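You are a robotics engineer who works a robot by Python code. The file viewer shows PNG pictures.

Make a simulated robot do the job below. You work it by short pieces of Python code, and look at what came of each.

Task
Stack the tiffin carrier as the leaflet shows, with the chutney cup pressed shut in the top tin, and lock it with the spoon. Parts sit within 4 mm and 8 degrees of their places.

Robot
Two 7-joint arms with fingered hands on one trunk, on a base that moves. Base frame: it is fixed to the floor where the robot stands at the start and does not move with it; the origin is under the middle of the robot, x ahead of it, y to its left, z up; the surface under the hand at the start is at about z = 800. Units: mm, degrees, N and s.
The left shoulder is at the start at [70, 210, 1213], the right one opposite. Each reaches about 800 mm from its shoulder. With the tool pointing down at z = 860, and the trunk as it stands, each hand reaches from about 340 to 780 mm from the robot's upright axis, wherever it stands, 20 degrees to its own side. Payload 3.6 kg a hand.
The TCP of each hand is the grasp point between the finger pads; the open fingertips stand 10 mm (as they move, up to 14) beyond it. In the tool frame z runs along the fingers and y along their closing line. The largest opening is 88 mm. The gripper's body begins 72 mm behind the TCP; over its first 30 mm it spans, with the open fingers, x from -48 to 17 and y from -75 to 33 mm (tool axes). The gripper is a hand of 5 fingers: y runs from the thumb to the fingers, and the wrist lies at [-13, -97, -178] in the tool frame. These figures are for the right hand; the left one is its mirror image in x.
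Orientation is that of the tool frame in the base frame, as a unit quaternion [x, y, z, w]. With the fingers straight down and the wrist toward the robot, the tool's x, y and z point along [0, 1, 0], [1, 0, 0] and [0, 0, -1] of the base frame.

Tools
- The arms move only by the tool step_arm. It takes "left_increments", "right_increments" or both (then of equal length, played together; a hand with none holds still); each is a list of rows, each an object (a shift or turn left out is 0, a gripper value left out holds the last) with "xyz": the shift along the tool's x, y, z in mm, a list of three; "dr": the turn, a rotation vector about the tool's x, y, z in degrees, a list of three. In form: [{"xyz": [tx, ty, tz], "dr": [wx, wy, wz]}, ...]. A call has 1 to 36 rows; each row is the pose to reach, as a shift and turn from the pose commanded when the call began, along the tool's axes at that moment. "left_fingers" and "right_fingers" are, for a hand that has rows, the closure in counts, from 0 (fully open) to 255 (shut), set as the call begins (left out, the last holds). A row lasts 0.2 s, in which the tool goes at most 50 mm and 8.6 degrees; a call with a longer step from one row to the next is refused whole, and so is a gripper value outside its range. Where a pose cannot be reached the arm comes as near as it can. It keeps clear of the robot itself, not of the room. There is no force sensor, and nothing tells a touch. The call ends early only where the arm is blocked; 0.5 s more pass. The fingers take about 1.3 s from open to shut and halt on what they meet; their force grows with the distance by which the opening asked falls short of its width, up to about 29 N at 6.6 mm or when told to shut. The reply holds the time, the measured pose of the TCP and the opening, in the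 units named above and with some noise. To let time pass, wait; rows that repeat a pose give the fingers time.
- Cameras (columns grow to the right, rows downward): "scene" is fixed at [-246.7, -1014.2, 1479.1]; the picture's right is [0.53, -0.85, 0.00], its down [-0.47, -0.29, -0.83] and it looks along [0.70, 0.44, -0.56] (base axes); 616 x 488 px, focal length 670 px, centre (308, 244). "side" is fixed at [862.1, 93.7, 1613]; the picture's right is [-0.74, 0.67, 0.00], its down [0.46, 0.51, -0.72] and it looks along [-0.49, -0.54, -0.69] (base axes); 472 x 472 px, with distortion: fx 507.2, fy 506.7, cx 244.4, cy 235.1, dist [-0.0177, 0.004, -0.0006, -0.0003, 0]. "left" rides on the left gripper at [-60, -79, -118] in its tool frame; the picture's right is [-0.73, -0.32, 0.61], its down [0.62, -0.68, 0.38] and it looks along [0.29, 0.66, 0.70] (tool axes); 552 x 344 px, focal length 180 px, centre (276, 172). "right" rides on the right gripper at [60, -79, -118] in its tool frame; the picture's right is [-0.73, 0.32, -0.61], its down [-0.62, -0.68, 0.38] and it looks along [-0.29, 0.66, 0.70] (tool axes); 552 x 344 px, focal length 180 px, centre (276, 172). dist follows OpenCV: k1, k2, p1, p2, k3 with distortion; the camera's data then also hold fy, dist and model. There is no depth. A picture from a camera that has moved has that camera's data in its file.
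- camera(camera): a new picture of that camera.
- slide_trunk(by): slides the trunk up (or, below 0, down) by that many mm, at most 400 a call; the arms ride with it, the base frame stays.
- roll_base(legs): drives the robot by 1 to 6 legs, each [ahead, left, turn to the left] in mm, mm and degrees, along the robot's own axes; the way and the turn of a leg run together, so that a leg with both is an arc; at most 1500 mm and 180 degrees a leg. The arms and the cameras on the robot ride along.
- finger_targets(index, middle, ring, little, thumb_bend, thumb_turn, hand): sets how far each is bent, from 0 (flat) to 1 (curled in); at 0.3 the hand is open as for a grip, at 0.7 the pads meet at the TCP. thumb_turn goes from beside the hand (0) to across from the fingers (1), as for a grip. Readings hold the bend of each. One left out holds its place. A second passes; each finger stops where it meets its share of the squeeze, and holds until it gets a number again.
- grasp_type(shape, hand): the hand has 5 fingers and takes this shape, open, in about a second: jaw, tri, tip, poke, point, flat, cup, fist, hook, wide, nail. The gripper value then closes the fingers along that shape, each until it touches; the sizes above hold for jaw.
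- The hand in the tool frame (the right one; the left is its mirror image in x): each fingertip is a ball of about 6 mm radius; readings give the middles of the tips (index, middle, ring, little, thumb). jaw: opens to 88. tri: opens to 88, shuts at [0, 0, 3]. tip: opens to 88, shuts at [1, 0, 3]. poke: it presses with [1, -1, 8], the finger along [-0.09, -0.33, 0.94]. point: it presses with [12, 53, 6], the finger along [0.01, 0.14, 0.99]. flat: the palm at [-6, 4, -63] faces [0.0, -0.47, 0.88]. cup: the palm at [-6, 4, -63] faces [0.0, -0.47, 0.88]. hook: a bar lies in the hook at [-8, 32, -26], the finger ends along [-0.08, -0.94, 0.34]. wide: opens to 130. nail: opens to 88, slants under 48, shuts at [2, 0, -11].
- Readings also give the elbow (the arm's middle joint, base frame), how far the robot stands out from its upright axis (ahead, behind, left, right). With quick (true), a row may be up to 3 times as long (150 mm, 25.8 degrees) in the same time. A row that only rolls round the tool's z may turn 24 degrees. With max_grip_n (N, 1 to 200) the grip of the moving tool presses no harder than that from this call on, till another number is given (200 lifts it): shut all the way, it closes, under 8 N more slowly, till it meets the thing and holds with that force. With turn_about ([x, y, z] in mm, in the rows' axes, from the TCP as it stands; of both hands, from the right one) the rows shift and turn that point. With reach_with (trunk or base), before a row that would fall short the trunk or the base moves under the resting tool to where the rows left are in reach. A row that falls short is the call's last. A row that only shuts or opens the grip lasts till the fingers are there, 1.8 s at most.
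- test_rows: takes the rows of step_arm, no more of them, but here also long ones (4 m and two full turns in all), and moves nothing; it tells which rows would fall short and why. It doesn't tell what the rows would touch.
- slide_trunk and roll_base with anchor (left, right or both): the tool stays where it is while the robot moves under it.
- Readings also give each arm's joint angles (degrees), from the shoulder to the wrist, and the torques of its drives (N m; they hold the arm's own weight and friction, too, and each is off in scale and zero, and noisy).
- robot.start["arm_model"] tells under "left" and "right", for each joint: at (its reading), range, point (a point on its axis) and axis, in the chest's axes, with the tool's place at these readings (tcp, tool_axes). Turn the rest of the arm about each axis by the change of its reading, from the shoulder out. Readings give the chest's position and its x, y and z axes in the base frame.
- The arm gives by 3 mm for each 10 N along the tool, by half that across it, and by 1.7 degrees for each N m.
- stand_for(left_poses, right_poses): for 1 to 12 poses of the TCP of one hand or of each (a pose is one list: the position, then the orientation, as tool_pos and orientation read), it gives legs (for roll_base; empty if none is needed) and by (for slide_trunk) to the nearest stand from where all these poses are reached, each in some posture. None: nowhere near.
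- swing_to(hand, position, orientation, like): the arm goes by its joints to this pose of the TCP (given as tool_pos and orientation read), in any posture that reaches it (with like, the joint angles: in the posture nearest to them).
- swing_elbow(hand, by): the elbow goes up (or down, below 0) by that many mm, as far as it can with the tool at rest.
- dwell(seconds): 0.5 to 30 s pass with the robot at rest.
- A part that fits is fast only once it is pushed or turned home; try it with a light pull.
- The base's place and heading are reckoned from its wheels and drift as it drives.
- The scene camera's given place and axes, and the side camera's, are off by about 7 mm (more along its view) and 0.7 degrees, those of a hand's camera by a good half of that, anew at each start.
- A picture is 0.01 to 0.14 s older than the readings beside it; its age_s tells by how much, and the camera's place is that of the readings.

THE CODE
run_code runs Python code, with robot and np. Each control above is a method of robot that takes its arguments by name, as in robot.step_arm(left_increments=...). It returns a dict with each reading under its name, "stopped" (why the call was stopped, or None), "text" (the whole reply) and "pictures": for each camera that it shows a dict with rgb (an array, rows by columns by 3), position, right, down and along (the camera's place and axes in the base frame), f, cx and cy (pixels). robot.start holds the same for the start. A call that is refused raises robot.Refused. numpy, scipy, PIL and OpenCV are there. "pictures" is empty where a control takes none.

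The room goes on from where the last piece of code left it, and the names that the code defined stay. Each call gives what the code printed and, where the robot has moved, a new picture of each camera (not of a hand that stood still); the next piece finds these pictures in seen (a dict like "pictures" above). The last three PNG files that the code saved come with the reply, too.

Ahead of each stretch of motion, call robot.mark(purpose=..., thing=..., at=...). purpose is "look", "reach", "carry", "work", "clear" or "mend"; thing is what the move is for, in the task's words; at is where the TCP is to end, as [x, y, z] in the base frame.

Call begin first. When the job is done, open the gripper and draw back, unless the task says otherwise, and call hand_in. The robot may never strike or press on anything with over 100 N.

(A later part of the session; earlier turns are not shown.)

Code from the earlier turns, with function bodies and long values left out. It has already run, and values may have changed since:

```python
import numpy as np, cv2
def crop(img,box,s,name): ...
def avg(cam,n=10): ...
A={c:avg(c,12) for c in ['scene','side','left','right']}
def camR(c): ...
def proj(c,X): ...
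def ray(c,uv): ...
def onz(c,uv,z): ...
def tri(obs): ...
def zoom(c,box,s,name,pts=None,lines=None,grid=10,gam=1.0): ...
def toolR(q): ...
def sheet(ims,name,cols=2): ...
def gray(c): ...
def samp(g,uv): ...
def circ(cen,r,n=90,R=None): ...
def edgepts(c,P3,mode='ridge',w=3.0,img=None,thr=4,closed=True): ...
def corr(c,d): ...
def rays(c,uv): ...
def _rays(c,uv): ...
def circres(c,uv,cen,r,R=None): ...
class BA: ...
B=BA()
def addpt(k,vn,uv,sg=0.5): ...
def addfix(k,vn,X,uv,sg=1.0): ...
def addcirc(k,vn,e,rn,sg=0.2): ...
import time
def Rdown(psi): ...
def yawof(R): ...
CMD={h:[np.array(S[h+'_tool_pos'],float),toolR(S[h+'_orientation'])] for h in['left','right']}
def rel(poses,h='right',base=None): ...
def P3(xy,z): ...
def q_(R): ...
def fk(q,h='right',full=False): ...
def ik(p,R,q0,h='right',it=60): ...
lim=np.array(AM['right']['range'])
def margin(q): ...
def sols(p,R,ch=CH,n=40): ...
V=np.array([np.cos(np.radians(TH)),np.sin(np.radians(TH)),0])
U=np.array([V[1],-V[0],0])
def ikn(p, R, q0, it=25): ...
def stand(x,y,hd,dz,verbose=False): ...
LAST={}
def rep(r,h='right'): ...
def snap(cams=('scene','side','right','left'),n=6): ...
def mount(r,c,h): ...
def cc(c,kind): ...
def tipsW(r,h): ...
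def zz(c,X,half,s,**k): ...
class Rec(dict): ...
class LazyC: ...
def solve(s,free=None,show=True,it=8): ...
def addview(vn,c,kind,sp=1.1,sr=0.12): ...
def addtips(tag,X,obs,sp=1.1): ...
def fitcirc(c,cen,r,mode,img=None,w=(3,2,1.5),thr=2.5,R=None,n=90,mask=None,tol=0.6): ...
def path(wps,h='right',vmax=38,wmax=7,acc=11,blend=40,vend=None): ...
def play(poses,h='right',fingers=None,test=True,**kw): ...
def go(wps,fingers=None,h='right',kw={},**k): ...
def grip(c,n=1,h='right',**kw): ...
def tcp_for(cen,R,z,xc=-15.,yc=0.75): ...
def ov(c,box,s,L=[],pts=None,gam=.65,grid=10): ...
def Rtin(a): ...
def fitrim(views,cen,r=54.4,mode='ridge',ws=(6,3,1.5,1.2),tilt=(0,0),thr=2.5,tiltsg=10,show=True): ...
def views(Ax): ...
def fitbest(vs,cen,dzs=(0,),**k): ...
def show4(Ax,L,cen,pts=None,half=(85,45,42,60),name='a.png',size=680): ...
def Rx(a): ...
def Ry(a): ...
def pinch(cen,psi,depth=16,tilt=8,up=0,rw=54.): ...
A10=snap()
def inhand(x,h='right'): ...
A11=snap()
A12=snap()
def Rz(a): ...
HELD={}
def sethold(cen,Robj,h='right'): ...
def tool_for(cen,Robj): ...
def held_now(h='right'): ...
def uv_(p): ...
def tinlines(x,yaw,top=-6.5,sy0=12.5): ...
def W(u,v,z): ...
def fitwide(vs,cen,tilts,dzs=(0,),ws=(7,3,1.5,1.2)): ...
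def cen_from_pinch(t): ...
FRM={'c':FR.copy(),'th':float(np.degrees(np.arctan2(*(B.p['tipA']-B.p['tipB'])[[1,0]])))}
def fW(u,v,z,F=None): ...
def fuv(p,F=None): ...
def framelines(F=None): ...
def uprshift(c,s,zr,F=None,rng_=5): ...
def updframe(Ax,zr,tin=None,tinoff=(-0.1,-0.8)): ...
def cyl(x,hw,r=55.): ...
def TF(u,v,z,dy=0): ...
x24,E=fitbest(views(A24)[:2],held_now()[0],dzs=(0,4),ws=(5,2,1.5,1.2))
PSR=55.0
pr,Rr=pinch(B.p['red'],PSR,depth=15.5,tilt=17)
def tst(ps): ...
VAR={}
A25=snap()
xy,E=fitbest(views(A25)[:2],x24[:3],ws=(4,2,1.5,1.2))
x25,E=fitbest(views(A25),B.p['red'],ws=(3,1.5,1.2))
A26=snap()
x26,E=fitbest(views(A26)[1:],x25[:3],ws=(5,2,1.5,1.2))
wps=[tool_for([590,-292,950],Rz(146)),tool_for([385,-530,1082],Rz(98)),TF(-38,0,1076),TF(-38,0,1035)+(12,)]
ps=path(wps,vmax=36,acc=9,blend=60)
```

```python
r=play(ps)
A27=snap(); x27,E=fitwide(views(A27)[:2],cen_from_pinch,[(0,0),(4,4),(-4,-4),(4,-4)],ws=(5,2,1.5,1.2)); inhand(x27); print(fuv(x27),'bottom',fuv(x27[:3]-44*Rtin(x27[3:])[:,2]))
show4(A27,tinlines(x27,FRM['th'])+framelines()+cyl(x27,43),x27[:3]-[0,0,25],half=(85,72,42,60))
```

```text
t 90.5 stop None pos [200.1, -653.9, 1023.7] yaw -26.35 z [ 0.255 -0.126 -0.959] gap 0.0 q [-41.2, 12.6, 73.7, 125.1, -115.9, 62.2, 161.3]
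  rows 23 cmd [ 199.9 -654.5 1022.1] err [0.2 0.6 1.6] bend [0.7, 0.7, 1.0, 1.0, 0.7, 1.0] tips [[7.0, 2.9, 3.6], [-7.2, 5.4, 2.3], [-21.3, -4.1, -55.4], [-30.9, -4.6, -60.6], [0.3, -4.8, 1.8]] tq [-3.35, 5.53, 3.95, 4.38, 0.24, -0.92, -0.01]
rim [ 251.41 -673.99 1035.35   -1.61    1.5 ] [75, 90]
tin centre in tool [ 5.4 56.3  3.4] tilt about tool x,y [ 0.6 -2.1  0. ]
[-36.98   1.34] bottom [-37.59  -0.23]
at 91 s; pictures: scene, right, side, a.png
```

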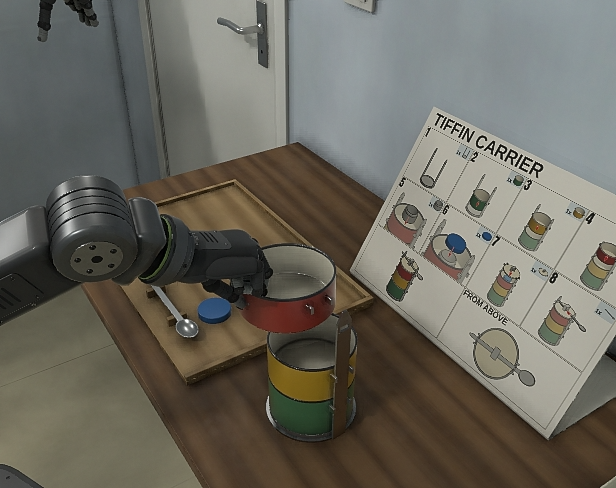

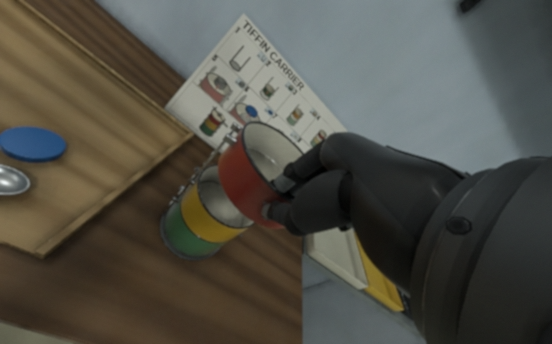

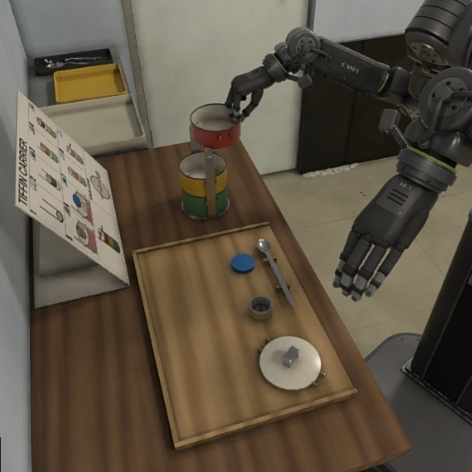

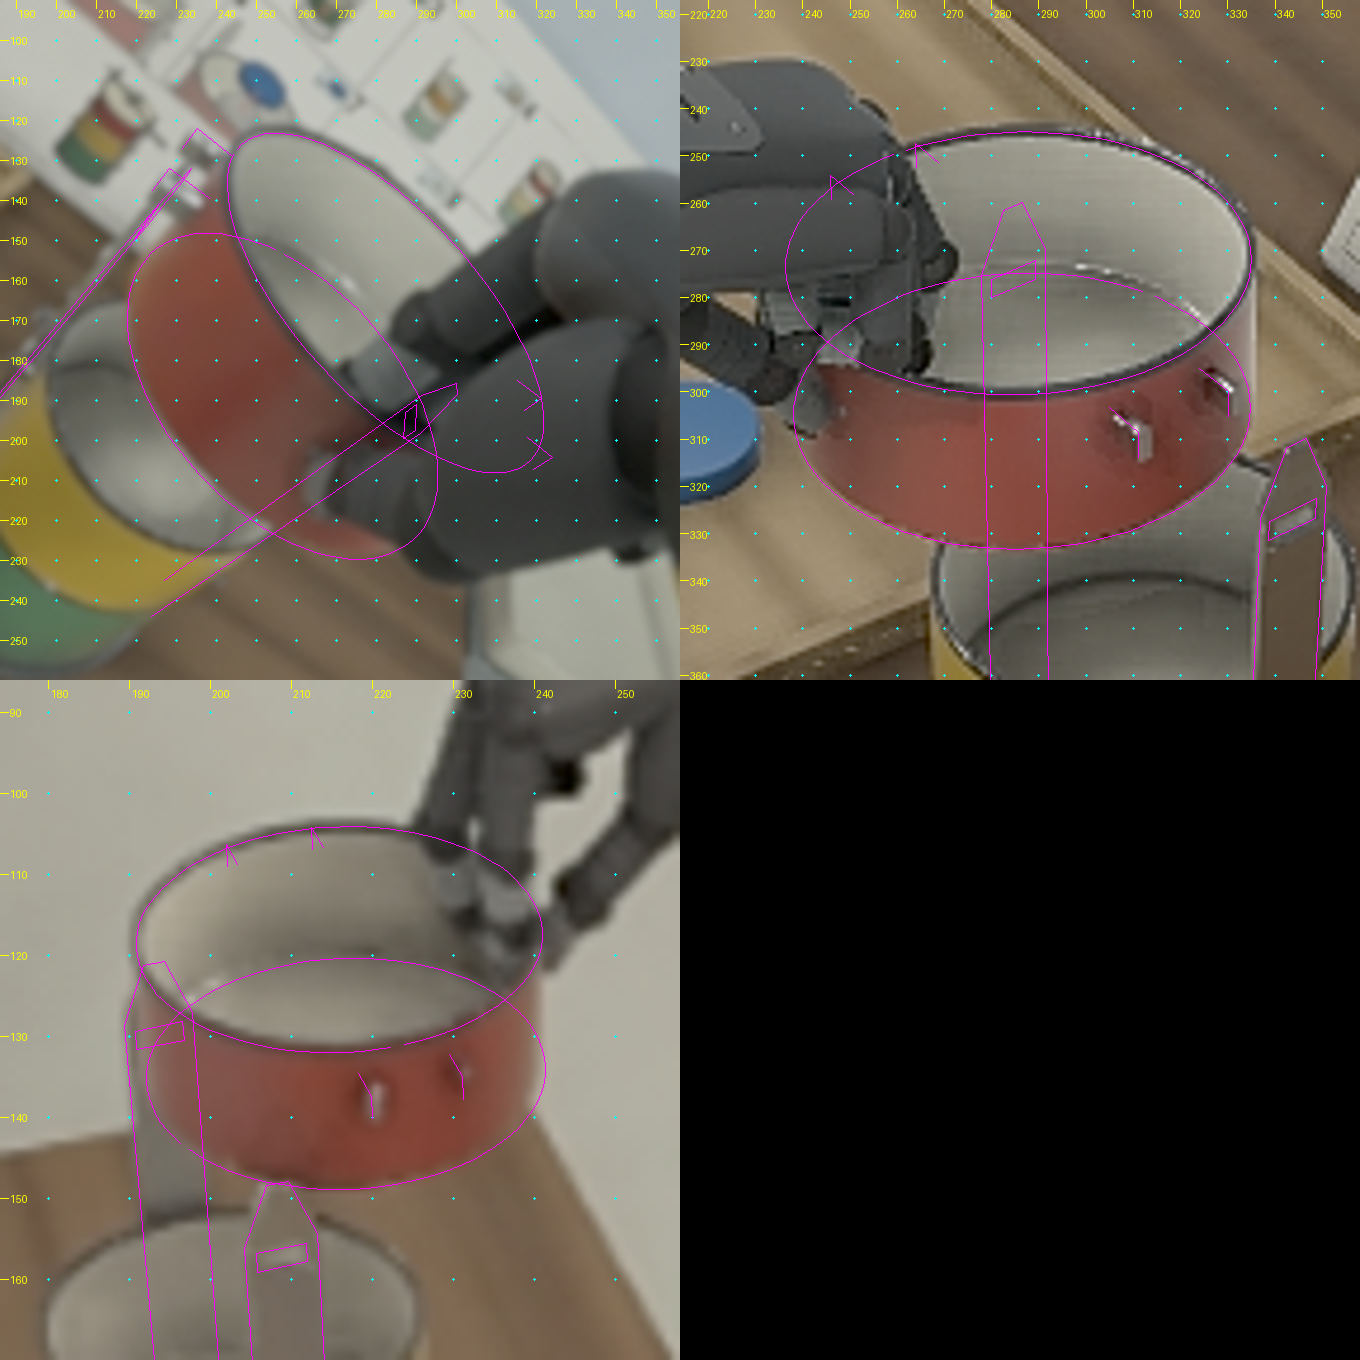

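```python
sethold(x27[:3]+0.3*U,Rtin(x27[3:]-0.5*V[:2])@Rz(FRM['th']+0.9))
r=go([TF(-20,0,1032),TF(0,0,1028),TF(0,0,1012),TF(0,0,972)],vmax=8,acc=4,blend=4)
A28=snap(); x28,E=fitbest(views(A28)[:2],held_now()[0],dzs=(0,4),ws=(5,2,1.5,1.2)); inhand(x28)
updframe(A28,{('scene',-1):(870,960),('side',1):(870,960)})
print(fuv(x28),'bottom',fuv(x28[:3]-44*Rtin(x28[3:])[:,2]))
show4(A28,tinlines(x28,FRM['th'])+framelines(),x28[:3]-[0,0,20],half=(80,66,40,60))
```

```text
t 93.7 stop None pos [234.7, -668.4, 957.6] yaw -27.69 z [ 0.276 -0.103 -0.956] gap 0.0 q [-34.9, 13.3, 64.7, 114.5, -120.6, 54.9, 157.2]
  rows 14 cmd [ 234.  -668.2  958.5] err [ 0.7 -0.2 -0.9] bend [0.7, 0.71, 1.0, 1.0, 0.7, 1.0] tips [[7.0, 2.9, 3.6], [-6.8, 4.0, 3.5], [-21.3, -4.1, -55.4], [-30.9, -4.6, -60.6], [0.3, -4.8, 1.8]] tq [-2.71, 6.44, 3.72, 5.51, 0.31, -0.91, -0.05]
rim [ 284.13 -690.5   971.08    0.21   -0.02] [71, 85]
tin centre in tool [ 3.5 56.1  4.2] tilt about tool x,y [0.1 0.2 0. ]
frame moved [-0.03  0.02] 0.19 res [ 0. -0. -0.  0.]
{'c': array([ 285.22267905, -688.95442598]), 'th': 68.38136178844972}
[-0.45 -1.84] bottom [-0.49 -1.69]
at 94 s; pictures: scene, right, side, a.png
```

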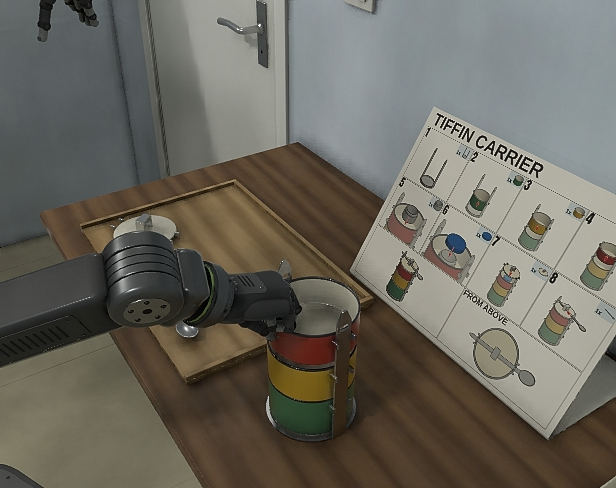

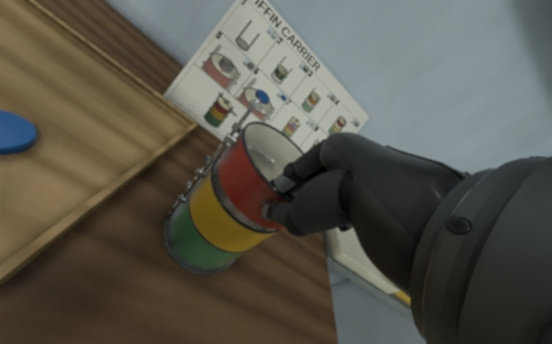

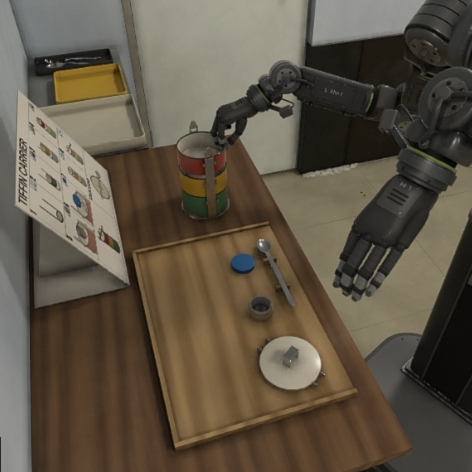

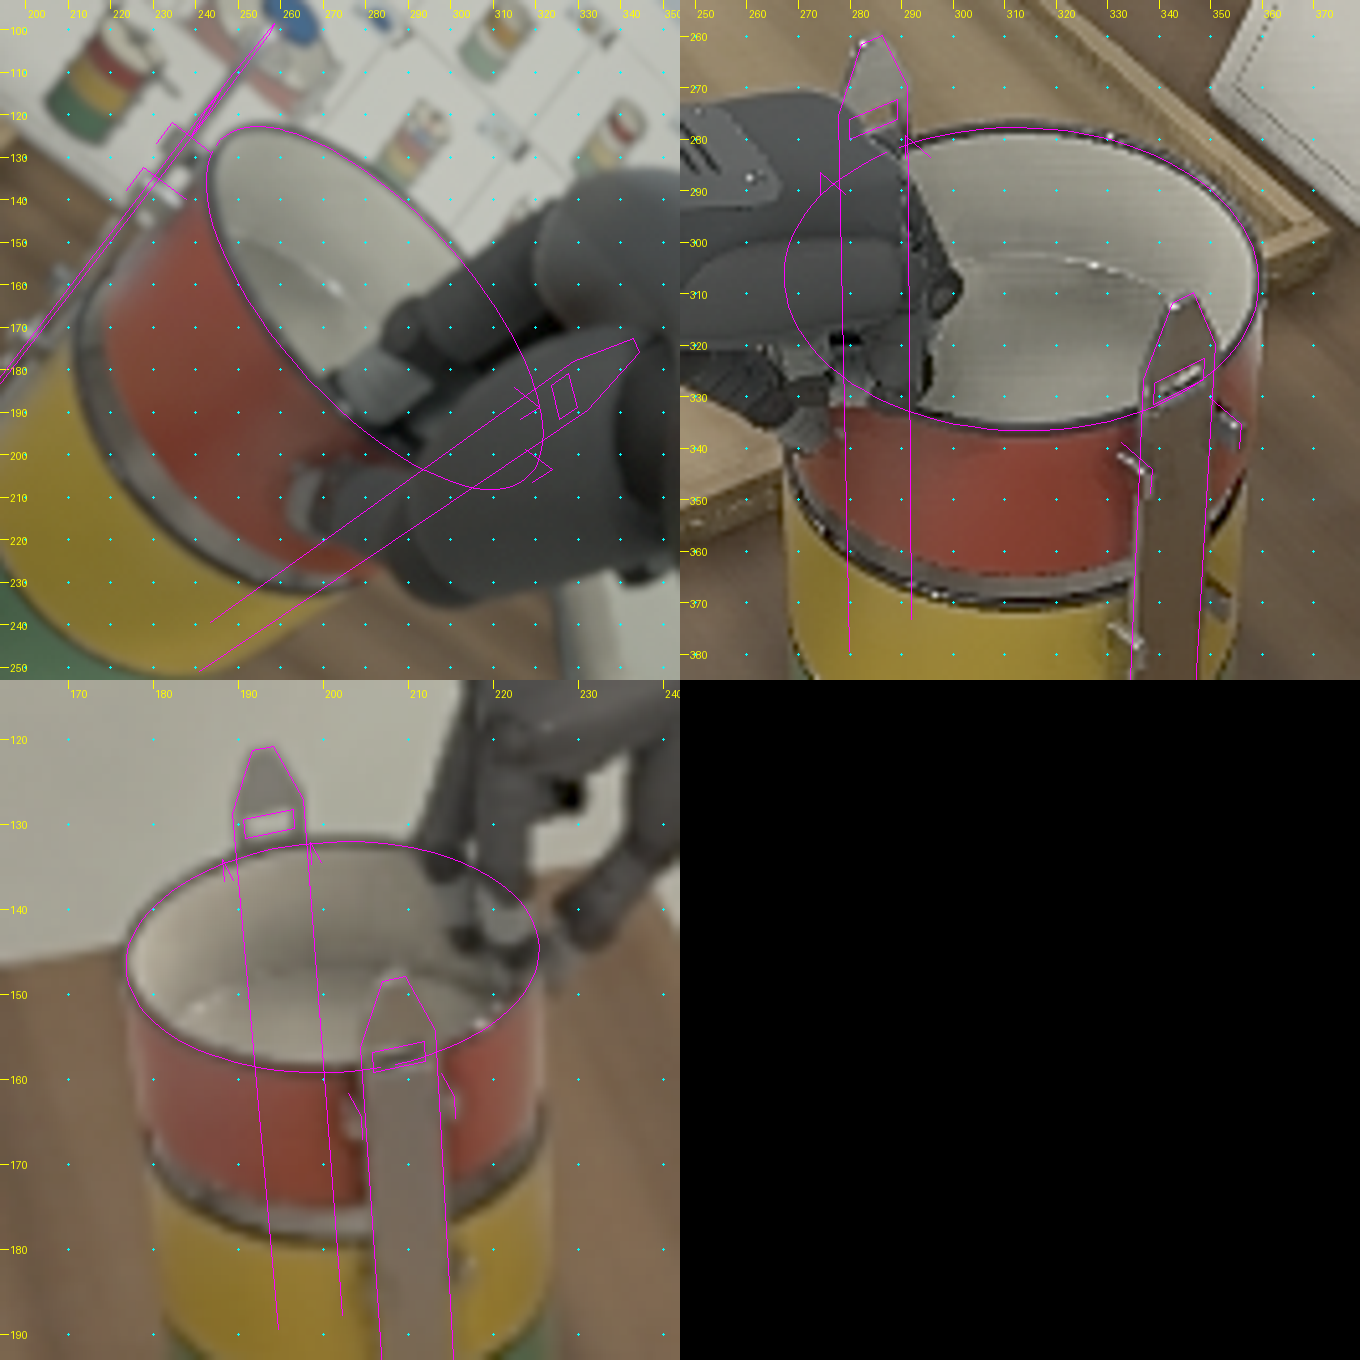

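```python
r=go([(CMD['right'][0]+1.2*V+0.2*U+[0,0,-9.6],CMD['right'][1])],vmax=4,acc=3)
A29=snap(); x29,E=fitbest(views(A29)[:2],P3(FRM['c'],962),dzs=(0,4),ws=(5,2,1.5,1.2)); inhand(x29); print(fuv(x29))
cup=B.p['cup'].copy()
L=[circ(cup,22.5),circ(cup,19.5),circ(P3(cup,828),25),circ(P3(cup,806),25)]
def zc(c,X,hf,size=500,L=[],pts=None,gam=.7,grid=10):
    u=proj(c,X)[0].round().astype(int); return ov(c,(u[0]-hf,u[1]-hf,u[0]+hf,u[1]+hf),size/(2*hf),L,pts,gam,grid)
cs=[(cc(A['scene'],'scene'),20),(cc(A['side'],'side'),18),(cc(A10['right'],'right'),55),(cc(A11['right'],'right'),62),(cc(A12['right'],'right'),55),(cc(A25['left'],'left'),32)]
sheet([zc(c,cup-[0,0,10],hf,L=L) for c,hf in cs],'a.png',3)
sheet([zc(c,cup-[0,0,10],hf) for c,hf in cs],'b.png',3)
```

```text
t 94.8 stop None pos [235.3, -667.2, 948.8] yaw -27.71 z [ 0.277 -0.102 -0.955] gap 0.0 q [-34.4, 12.6, 63.8, 113.4, -120.9, 53.7, 155.9]
  rows 4 cmd [ 234.7 -667.2  948.9] err [ 0.6 -0.  -0.1] bend [0.7, 0.71, 1.0, 1.0, 0.7, 1.0] tips [[7.0, 2.9, 3.6], [-6.8, 4.0, 3.5], [-21.3, -4.1, -55.4], [-30.9, -4.6, -60.6], [0.3, -4.8, 1.8]] tq [-2.58, 5.99, 3.98, 4.67, 0.35, -0.75, -0.06]
rim [ 285.14 -689.23  961.35    0.43   -0.07] [73, 80]
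tin centre in tool [ 3.9 56.2  4.4] tilt about tool x,y [0.1 0.4 0. ]
[ 0.02 -0.29]
at 95 s; pictures: scene, right, side, a.png, b.png
```

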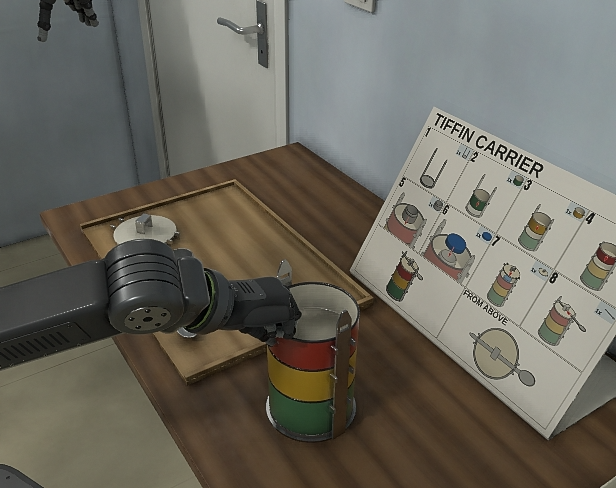

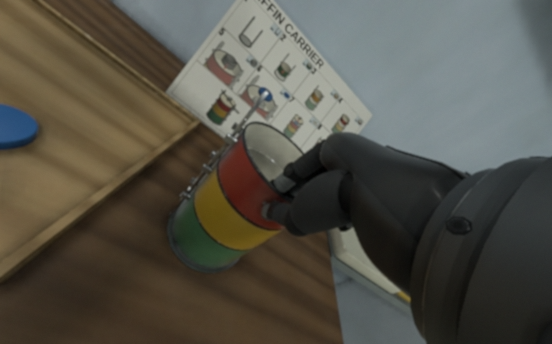

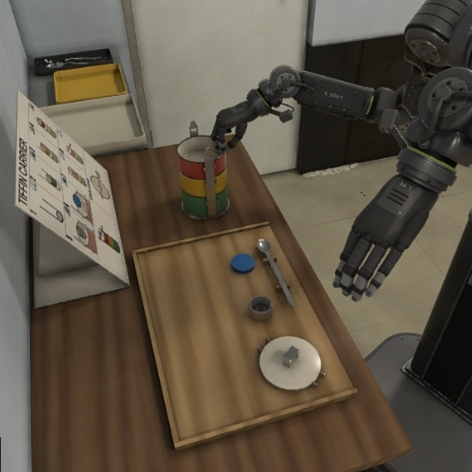

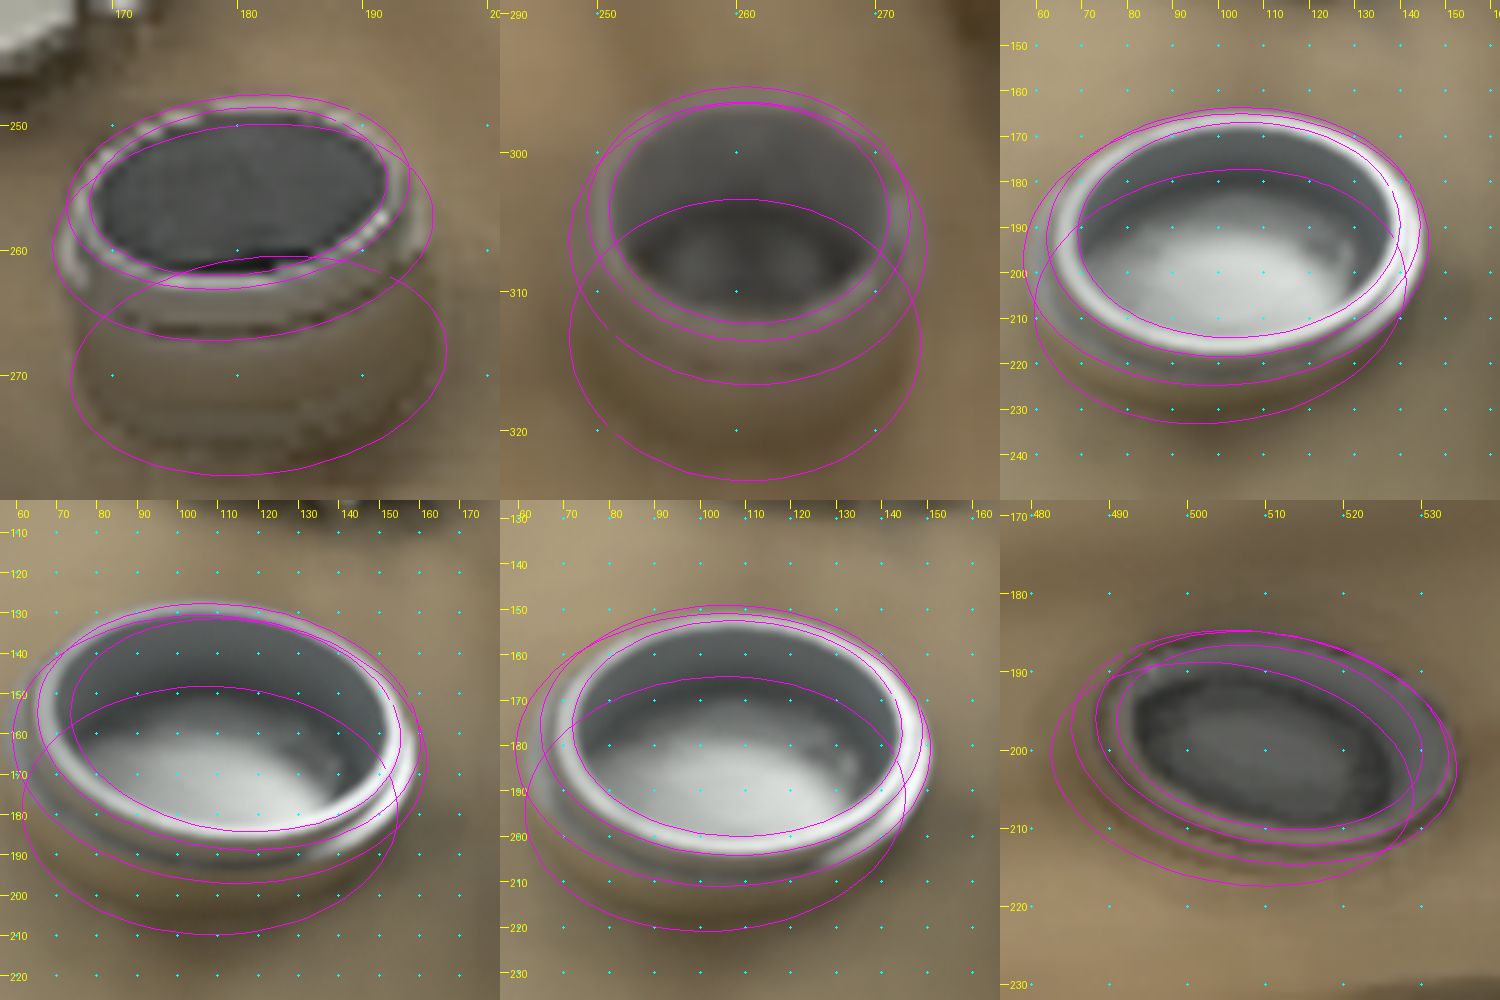

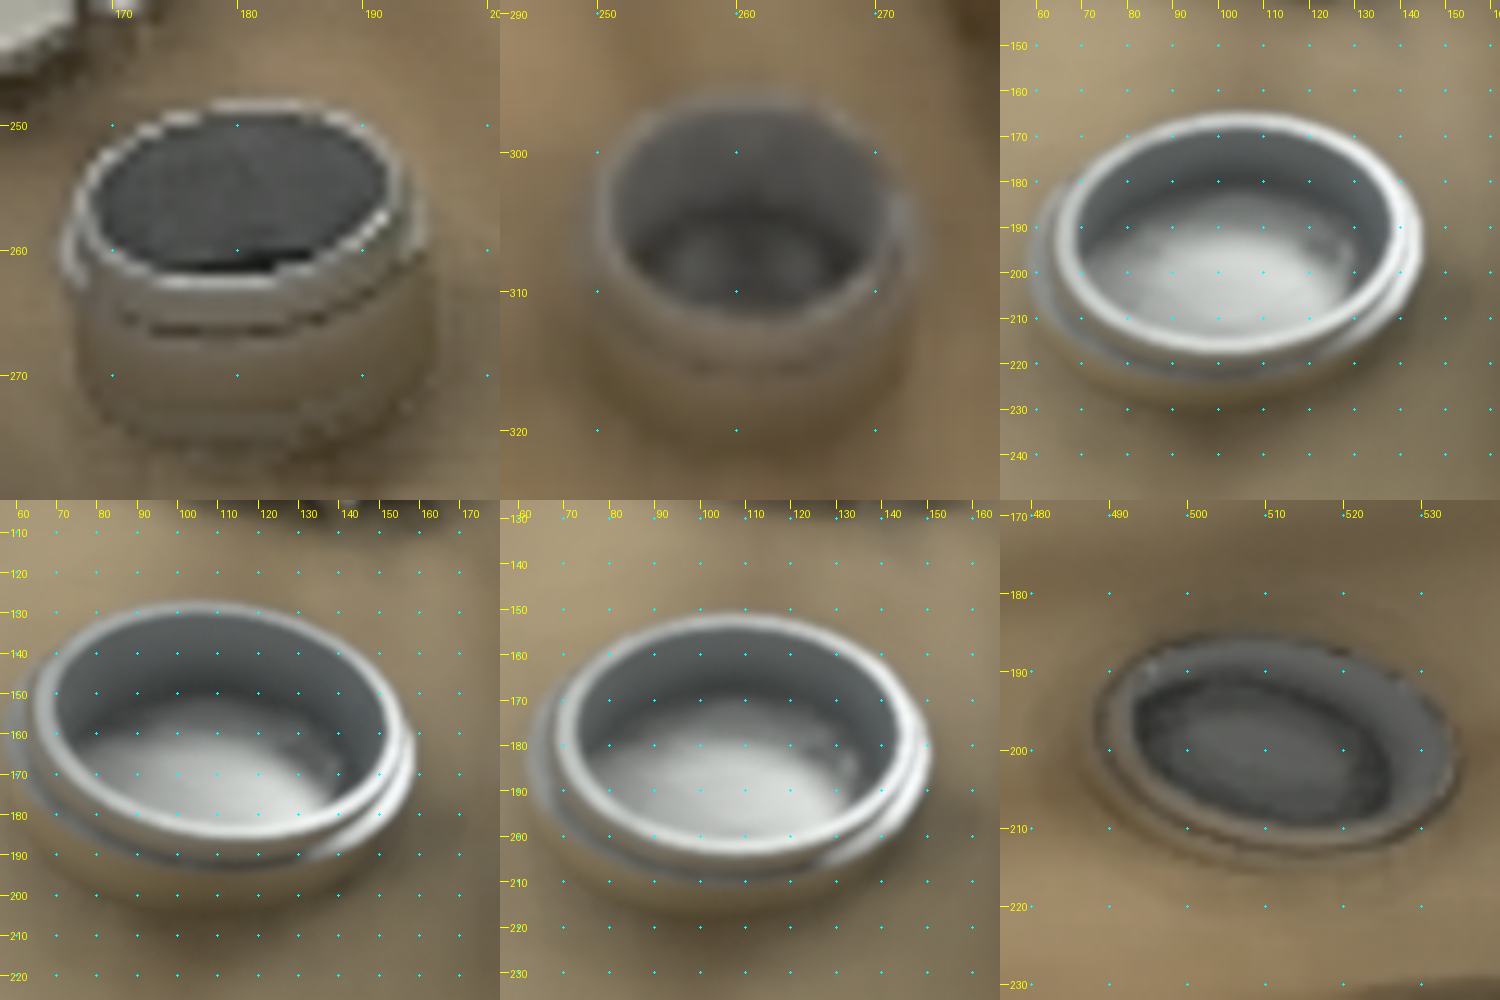

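```python
p0,R0=CMD['right']; PF=FRM['th']-90
Rc=Rdown(PF); pc=P3(B.p['cup'],821.5)
def cupway(psi,zmid=985):
    Rc=Rdown(psi)
    return [(p0+[0,0,46]-3*U,R0),(fW(-62,90,1005),Rdown(PF*0.7+psi*0.3)@Rx(-11)),(P3(pc,900)-8*V,Rc),(P3(pc,850),Rc),(pc,Rc,10)]
for psi in(PF,0,15,-40):
    w=cupway(psi); ps=path(w,vmax=36,acc=10,blend=40); Rc=Rdown(psi)
    print(psi,len(ps),tst(ps),'|',tst(ps+[(P3(pc,900),Rc),(fW(0,120,1040),Rdown(PF)),(fW(0,0,1035),Rdown(PF)),(fW(0,0,936),Rdown(PF))]))
```

```text
-21.618638211550277 19 right hand would fall short: row 10, 11, 12, 13, 14, 15, 16, 17, 18, 19 (row 10: joint 5, 6, 7 at its end (1 is at the shoulder); short by 7.0 mm and 0.0 degrees; another | right hand would fall short: row 10, 11, 12, 13, 14, 15, 16, 17, 18, 19, 20, 21, 22 (row 10: joint 5, 6, 7 at its end (1 is at the shoulder); short by 7.0 mm and 0.0 degr
0 19 right hand would fall short: row 14, 15, 16, 17, 18, 19 (row 14: joint 5, 7 at its end (1 is at the shoulder); short by 25.0 mm and 1.0 degrees; another posture of the ar | right hand would fall short: row 14, 15, 16, 17, 18, 19, 20, 21, 22 (row 14: joint 5, 7 at its end (1 is at the shoulder); short by 25.0 mm and 1.0 degrees; another postu
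15 19 every row is in reach | right hand would fall short: row 21, 22 (row 21: joint 6, 7 at its end (1 is at the shoulder); short by 198.0 mm and 26.0 degrees; another posture of the arm reaches the 
-40 19 right hand would fall short: row 9, 10, 11, 12, 13, 14, 15, 16, 17, 18, 19 (row 9: joint 5, 6, 7 at its end (1 is at the shoulder); short by 24.0 mm and 2.0 degrees; anot | right hand would fall short: row 9, 10, 11, 12, 13, 14, 15, 16, 17, 18, 19, 20, 21, 22 (row 9: joint 5, 6, 7 at its end (1 is at the shoulder); short by 24.0 mm and 2.0 d
at 95 s; pictures: scene, side
```

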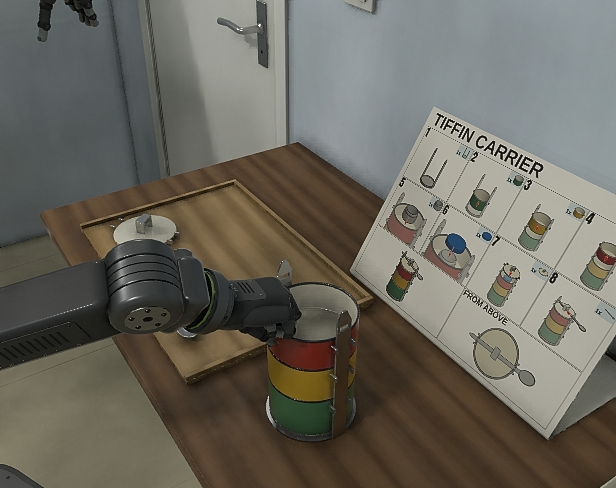

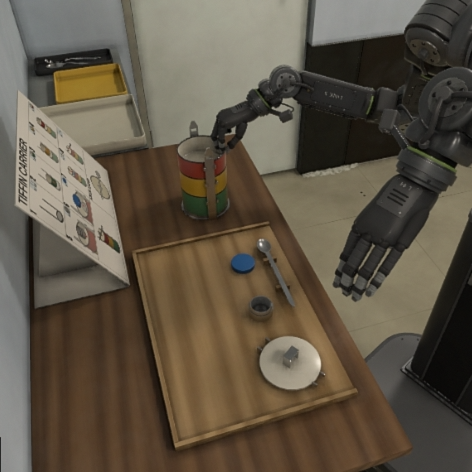

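```python
CHN=np.array(LAST['chest position'])+[2.5,-0.7,-2.5]
HP=np.array([[0,0,9],[0,40,5],[0,-40,5],[-48,20,-40],[20,30,-60],[60,-79,-118],[75,-90,-110],[-13,-97,-178],[-50,-60,-120]],float)
def swingcheck(q0,q1):
    o=[]
    for s in np.linspace(0,1,13):
        p,R,J,Pp=fk(np.array(q0)+(np.array(q1)-q0)*s,full=True); X=p+CHN+HP@R.T
        dc=np.maximum(np.linalg.norm(X[:,:2]-FRM['c'],axis=1)-65,X[:,2]-1001).min()
        print('  ',round(s,2),(p+CHN).round(),R[:,2].round(2),'carrier',round(dc),'low',round(X[:,2].min()),'left',round(np.linalg.norm(X-[440,-123,1200],axis=1).min()),'elbow',(Pp[3]+CHN).round())
ps0,Rs0=fW(-75,95,1025),Rdown(-22)@Rx(-17)
qs,e=ik(ps0-CHN,Rs0,LAST['right_joint angles']); print(qs.round(),e)
ppre=P3(pc,905)
for q00 in([50,60,-95,110,20,-60,95],[10,60,-40,110,10,-55,90],[-5,70,-40,115,0,-55,95]):
    q1,e=ik(ppre-CHN,Rc if False else Rdown(PF),q00); print(q1.round(),e); swingcheck(qs,q1)
```

```text
[ -38.    8.   64.  139. -127.   65.  170.] 0.007772254907621602
[ 53.  64. -93. 125.  16. -74. 101.] 8.864908416031284e-05
   0.0 [ 250. -573. 1025.] [ 0.27 -0.11 -0.96] carrier 36 low 1009 left 442 elbow [-103. -371. 1048.]
   0.08 [ 356. -493. 1067.] [ 0.57  0.1  -0.81] carrier 103 low 1041 left 376 elbow [ -62. -392. 1029.]
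   0.17 [ 419. -410. 1128.] [ 0.73  0.34 -0.59] carrier 140 low 1094 left 290 elbow [ -19. -411. 1018.]
   0.25 [ 448. -338. 1190.] [ 0.75  0.56 -0.35] carrier 180 low 1152 left 211 elbow [  23. -428. 1015.]
   0.33 [ 459. -282. 1238.] [ 0.69  0.71 -0.15] carrier 222 low 1170 left 150 elbow [  63. -445. 1019.]
   0.42 [ 466. -238. 1266.] [ 0.61  0.79 -0.02] carrier 265 low 1176 left 106 elbow [ 100. -461. 1030.]
   0.5 [ 477. -202. 1269.] [0.56 0.83 0.01] carrier 303 low 1177 left 75 elbow [ 132. -476. 1046.]
   0.58 [ 493. -173. 1245.] [ 0.54  0.84 -0.06] carrier 331 low 1172 left 49 elbow [ 158. -492. 1066.]
   0.67 [ 507. -156. 1194.] [ 0.54  0.81 -0.22] carrier 349 low 1145 left 57 elbow [ 179. -507. 1089.]
   0.75 [ 513. -160. 1121.] [ 0.51  0.72 -0.46] carrier 355 low 1098 left 92 elbow [ 194. -521. 1115.]
   0.83 [ 505. -195. 1037.] [ 0.43  0.55 -0.72] carrier 348 low 1019 left 109 elbow [ 202. -536. 1142.]
   0.92 [ 474. -261.  960.] [ 0.26  0.29 -0.92] carrier 310 low 948 left 163 elbow [ 203. -550. 1169.]
   1.0 [ 419. -349.  905.] [-0. -0. -1.] carrier 253 low 896 left 235 elbow [ 198. -564. 1194.]
[ 14.  57. -47. 125.  11. -79.  80.] 0.002311281960645518
   0.0 [ 250. -573. 1025.] [ 0.27 -0.11 -0.96] carrier 36 low 1009 left 442 elbow [-103. -371. 1048.]
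   0.08 [ 334. -518. 1061.] [ 0.54  0.02 -0.84] carrier 100 low 1036 left 397 elbow [ -78. -390. 1037.]
   0.17 [ 391. -462. 1109.] [ 0.73  0.18 -0.66] carrier 135 low 1076 left 341 elbow [ -52. -407. 1030.]
   0.25 [ 425. -416. 1157.] [ 0.83  0.32 -0.45] carrier 148 low 1120 left 293 elbow [ -26. -424. 1027.]
   0.33 [ 448. -383. 1197.] [ 0.87  0.42 -0.26] carrier 160 low 1149 left 256 elbow [  -0. -440. 1026.]
   0.42 [ 467. -362. 1220.] [ 0.87  0.47 -0.13] carrier 192 low 1148 left 228 elbow [  24. -455. 1029.]
   0.5 [ 489. -346. 1223.] [ 0.87  0.48 -0.09] carrier 220 low 1146 left 210 elbow [  47. -470. 1035.]
   0.58 [ 511. -332. 1203.] [ 0.88  0.46 -0.14] carrier 246 low 1142 left 182 elbow [  68. -484. 1044.]
   0.67 [ 529. -319. 1161.] [ 0.85  0.44 -0.29] carrier 268 low 1121 left 157 elbow [  87. -497. 1055.]
   0.75 [ 534. -308. 1101.] [ 0.77  0.4  -0.51] carrier 280 low 1075 left 143 elbow [ 104. -510. 1068.]
   0.83 [ 518. -306. 1031.] [ 0.6   0.31 -0.74] carrier 282 low 1010 left 151 elbow [ 118. -523. 1083.]
   0.92 [ 480. -319.  961.] [ 0.33  0.18 -0.93] carrier 273 low 947 left 184 elbow [ 128. -535. 1100.]
   1.0 [ 419. -349.  905.] [-0. -0. -1.] carrier 253 low 896 left 235 elbow [ 136. -546. 1118.]
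[ 11.  56. -43. 125.  10. -79.  78.] 0.01429301438224061
   0.0 [ 250. -573. 1025.] [ 0.27 -0.11 -0.96] carrier 36 low 1009 left 442 elbow [-103. -371. 1048.]
   0.08 [ 332. -520. 1061.] [ 0.54  0.01 -0.84] carrier 100 low 1035 left 399 elbow [ -79. -389. 1038.]
   0.17 [ 388. -467. 1107.] [ 0.73  0.16 -0.66] carrier 135 low 1075 left 345 elbow [ -54. -406. 1031.]
   0.25 [ 422. -423. 1155.] [ 0.84  0.3  -0.45] carrier 147 low 1118 left 300 elbow [ -30. -423. 1027.]
   0.33 [ 445. -392. 1193.] [ 0.88  0.39 -0.27] carrier 156 low 1147 left 266 elbow [  -6. -438. 1027.]
   0.42 [ 465. -373. 1216.] [ 0.89  0.43 -0.14] carrier 183 low 1146 left 239 elbow [  18. -453. 1029.]
   0.5 [ 487. -360. 1218.] [ 0.9   0.43 -0.09] carrier 211 low 1144 left 216 elbow [  40. -467. 1034.]
   0.58 [ 510. -348. 1199.] [ 0.9   0.42 -0.15] carrier 236 low 1140 left 189 elbow [  60. -481. 1042.]
   0.67 [ 528. -334. 1158.] [ 0.87  0.39 -0.3 ] carrier 256 low 1119 left 165 elbow [  79. -494. 1052.]
   0.75 [ 533. -323. 1099.] [ 0.78  0.35 -0.51] carrier 270 low 1072 left 151 elbow [  95. -506. 1064.]
   0.83 [ 518. -318. 1030.] [ 0.61  0.28 -0.74] carrier 275 low 1008 left 157 elbow [ 109. -519. 1077.]
   0.92 [ 479. -325.  961.] [ 0.34  0.17 -0.93] carrier 270 low 946 left 187 elbow [ 121. -530. 1093.]
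   1.0 [ 419. -349.  905.] [-0. -0. -1.] carrier 253 low 896 left 235 elbow [ 130. -542. 1109.]
at 95 s; pictures: none, as the robot has not moved
```

```python
def selfmotion(p,R,q,sgn,n=60):
    o=[]; prev=None
    for k in range(n):
        pos,Rt,J,Pp=fk(q,full=True); Jm=np.vstack([np.cross(J,pos-Pp).T,200*J.T]); nv=np.linalg.svd(Jm)[2][-1]
        if prev is None:
            up=fk(q+nv,full=True)[3][3][2]-Pp[3][2]; nv=nv*np.sign(up)*sgn
        elif nv@prev<0: nv=-nv
        prev=nv; q2=q+nv*5
        if (q2<lim[:,0]).any() or (q2>lim[:,1]).any(): o.append((q,Pp[3]+CHN)); break
        q,e=ik(p-CHN,R,q2)
        if k%4==0: o.append((q,Pp[3]+CHN))
    for q,el in o: print('   ',q.round(),el.round())
    return o
for nm,(p,R) in {'clear':(ps0,Rs0),'mid':(fW(-20,190,1000),Rdown(5)@Rx(-17)),'mid2':(P3(pc,940),Rdown(20)@Rx(-10))}.items():
    q,e=ik(p-CHN,R,LAST['right_joint angles']); print(nm,q.round(),round(e,1)); o=selfmotion(p,R,q,1)
```

```text
clear [ -38.    8.   64.  139. -127.   65.  170.] 0.0
    [ -38.    8.   64.  139. -127.   65.  170.] [-103. -371. 1048.]
mid [ -32.   20.   47.  131. -119.   65.  156.] 0.0
    [ -34.   22.   46.  131. -118.   62.  158.] [ -60. -423. 1041.]
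    [ -45.   31.   44.  131. -117.   50.  165.] [ -86. -465. 1085.]
    [ -53.   38.   44.  131. -118.   41.  172.] [ -98. -504. 1135.]
mid2 [ -14.   15.   14.  127. -144.   71.  159.] 0.0
    [ -14.   18.   12.  127. -143.   69.  162.] [  31. -385.  998.]
    [ -16.   27.    8.  127. -142.   63.  171.] [  25. -444. 1023.]
at 95 s; pictures: none, as the robot has not moved
```

```python
rng=np.random.default_rng(1); found=[]; t0=time.time(); ntry=0
back=lambda psi:[(P3(pc,900),Rdown(psi)),(fW(0,120,1040),Rdown(PF)),(fW(0,0,1035),Rdown(PF)),(fW(0,0,936),Rdown(PF))]
while time.time()-t0<100 and ntry<400:
    ntry+=1
    via=np.array([rng.uniform(400,560),rng.uniform(-520,-380),rng.uniform(870,960)]); y=rng.uniform(-25,35); tl=rng.uniform(15,55); psi=rng.choice([PF,0,10])
    w=[(p0+[0,0,46]-3*U,R0),(fW(-55,100,1005),Rdown(rng.uniform(-25,5))@Rx(-rng.uniform(17,32))),(via,Rdown(y)@Rx(-tl)),(P3(pc,880),Rdown(psi)),(pc,Rdown(psi),10)]
    ps=path(w,vmax=40,wmax=8,acc=11,blend=40)
    if len(ps)>32: continue
    t=tst(ps+back(psi))
    if t.startswith('every'): found.append((len(ps),w,via.round(),round(y),round(tl),psi))
print(ntry,len(found))
for f in sorted(found,key=lambda f:f[0])[:12]: print(f[0],f[2:],round(yawof(f[1][1][1])))
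```

```text
101 5
24 (array([ 445., -476.,  898.]), 10, 54, np.float64(0.0)) -2
24 (array([ 403., -404.,  876.]), -19, 54, np.float64(0.0)) -2
24 (array([ 421., -420.,  920.]), 0, 52, np.float64(-21.618638211550277)) 1
25 (array([ 470., -398.,  905.]), 5, 52, np.float64(0.0)) -3
26 (array([ 529., -385.,  884.]), 4, 51, np.float64(-21.618638211550277)) -12
at 95 s; pictures: scene, side
```

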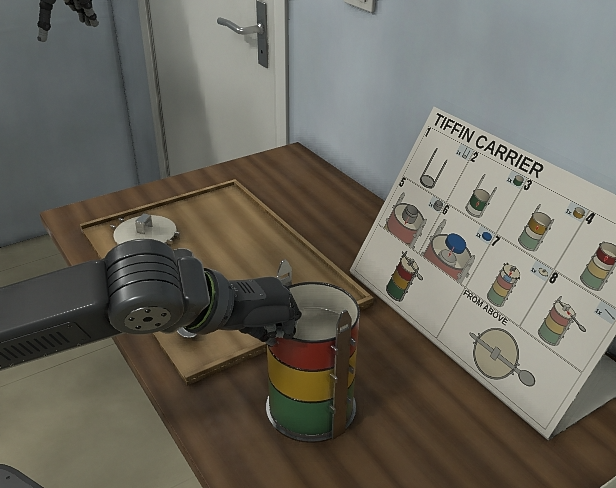

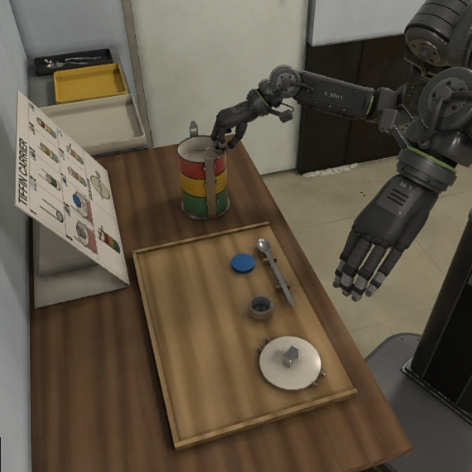

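```python
w=[f for f in found if abs(f[2][0]-421)<1][0][1]
robot.mark(purpose='clear',thing='red tin',at=(p0+[0,0,46]).round(1).tolist())
r=play([(p0+[0,0,-0.5],R0)]*3,fingers=178,test=False)
ps=path(w[:3]+[(P3(pc,872),Rdown(PF))],vmax=40,wmax=8,acc=11,blend=40)
t=tst(ps+[(pc,Rdown(PF))]+back(PF)); print(len(ps),t)
if t.startswith('every'):
    robot.mark(purpose='reach',thing='chutney cup',at=pc.round(1).tolist())
    r=play(ps)
```

```text
t 96.6 stop None pos [235.4, -666.2, 947.6] yaw -27.8 z [ 0.278 -0.104 -0.955] gap 27.3 q [-34.4, 12.4, 63.7, 113.4, -120.8, 53.6, 155.8]
  rows 3 cmd [ 234.7 -667.2  948.4] err [ 0.7  1.  -0.8] bend [0.58, 0.58, 0.95, 0.96, 0.57, 1.0] tips [[7.4, 20.6, 2.4], [-8.0, 19.1, 3.1], [-21.6, -6.1, -46.7], [-29.1, -6.5, -51.5], [0.0, -19.1, 2.2]] tq [-2.64, 6.42, 3.61, 4.84, 0.28, -0.58, -0.02]
21 every row is in reach
t 101.5 stop None pos [419.6, -348.7, 873.5] yaw -21.6 z [ 0.  0. -1.] gap 27.3 q [-2.1, 43.1, -28.3, 119.9, 2.7, -76.0, 64.9]
  rows 21 cmd [ 419.2 -348.9  872. ] err [0.4 0.2 1.5] bend [0.58, 0.58, 0.95, 0.96, 0.57, 1.0] tips [[7.4, 20.6, 2.4], [-8.0, 19.1, 3.1], [-21.7, -6.4, -45.9], [-29.1, -6.5, -51.5], [0.0, -19.1, 2.2]] tq [4.93, 4.86, 3.55, 4.51, -0.28, 0.31, -0.05]
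at 101 s; pictures: scene, right, side
```

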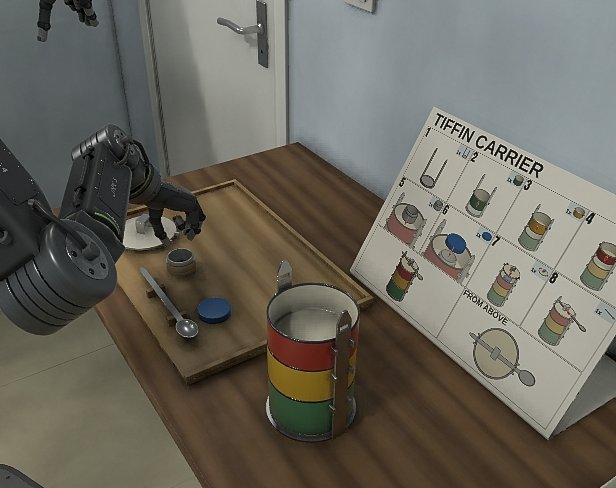

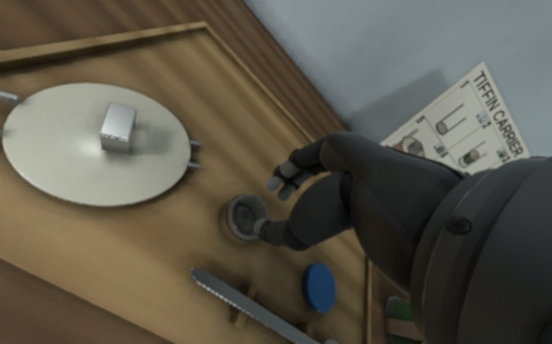

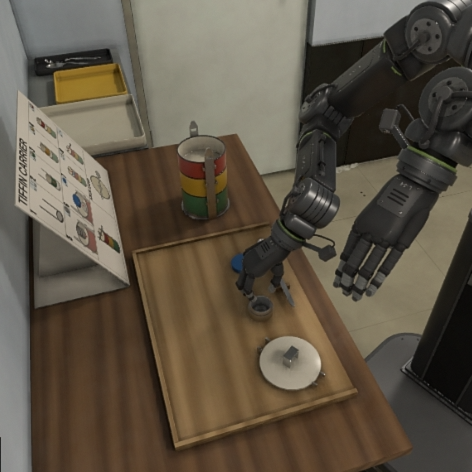

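```python
A30=snap(); xr,E=fitbest(views(A30)[:2],x29[:3],ws=(3,2,1.5,1.2))
updframe(A30,{('scene',-1):(870,960),('side',1):(870,960)},xr,tinoff=(-0.2,-0.5)); print(fuv(xr))
# cup rim: bright ring, inner edge
for k in ['scene','side','right']:
    c=cc(A30[k],k); e,p=fitcirc(c,B.p['cup'],19.2,'out',w=(2.5,1.5,1.2)); print(k,p.round(1),len(e))
print(B.p['cup'].round(1))
r=go([(pc+[0,0,25],Rdown(PF),7),(pc,Rdown(PF),9)],fingers=58,acc=4,blend=3)
A31=snap()
L=[circ(B.p['cup'],21.5),circ(B.p['cup'],19.2)]
show4(A31,L,B.p['cup'],tipsW(LAST,'right'),half=(70,35,30,45))
```

```text
rim [ 284.29 -690.01  960.93    0.12    0.  ] [104, 93]
frame moved [-0.39 -0.75] -0.19 res [ 0.1 -0.1 -0.1  0.2]
{'c': array([ 284.57838867, -689.50853053]), 'th': 68.19349280344899}
[-0.08 -0.57]
scene [ 418.9 -349.4  834.5   19.1] 90
side [ 419.5 -348.9  834.5   18.4] 70
right [ 418.2 -348.3  834.5   19.2] 61
[ 419.2 -348.9  834.5]
t 103.5 stop None pos [420.2, -348.4, 822.3] yaw -21.6 z [ 0.  0. -1.] gap 67.2 q [-3.2, 39.6, -30.4, 110.9, -2.0, -67.9, 66.0]
  rows 9 cmd [ 419.2 -348.9  821.5] err [1.  0.5 0.8] bend [0.39, 0.39, 0.95, 0.96, 0.4, 0.99] tips [[7.9, 40.0, 2.7], [-6.7, 38.7, 3.2], [-21.7, -6.4, -45.9], [-29.1, -6.5, -51.5], [-0.5, -41.4, 1.6]] tq [4.75, 4.5, 3.28, 4.55, -0.37, 0.28, -0.01]
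at 104 s; pictures: scene, right, side, a.png
```

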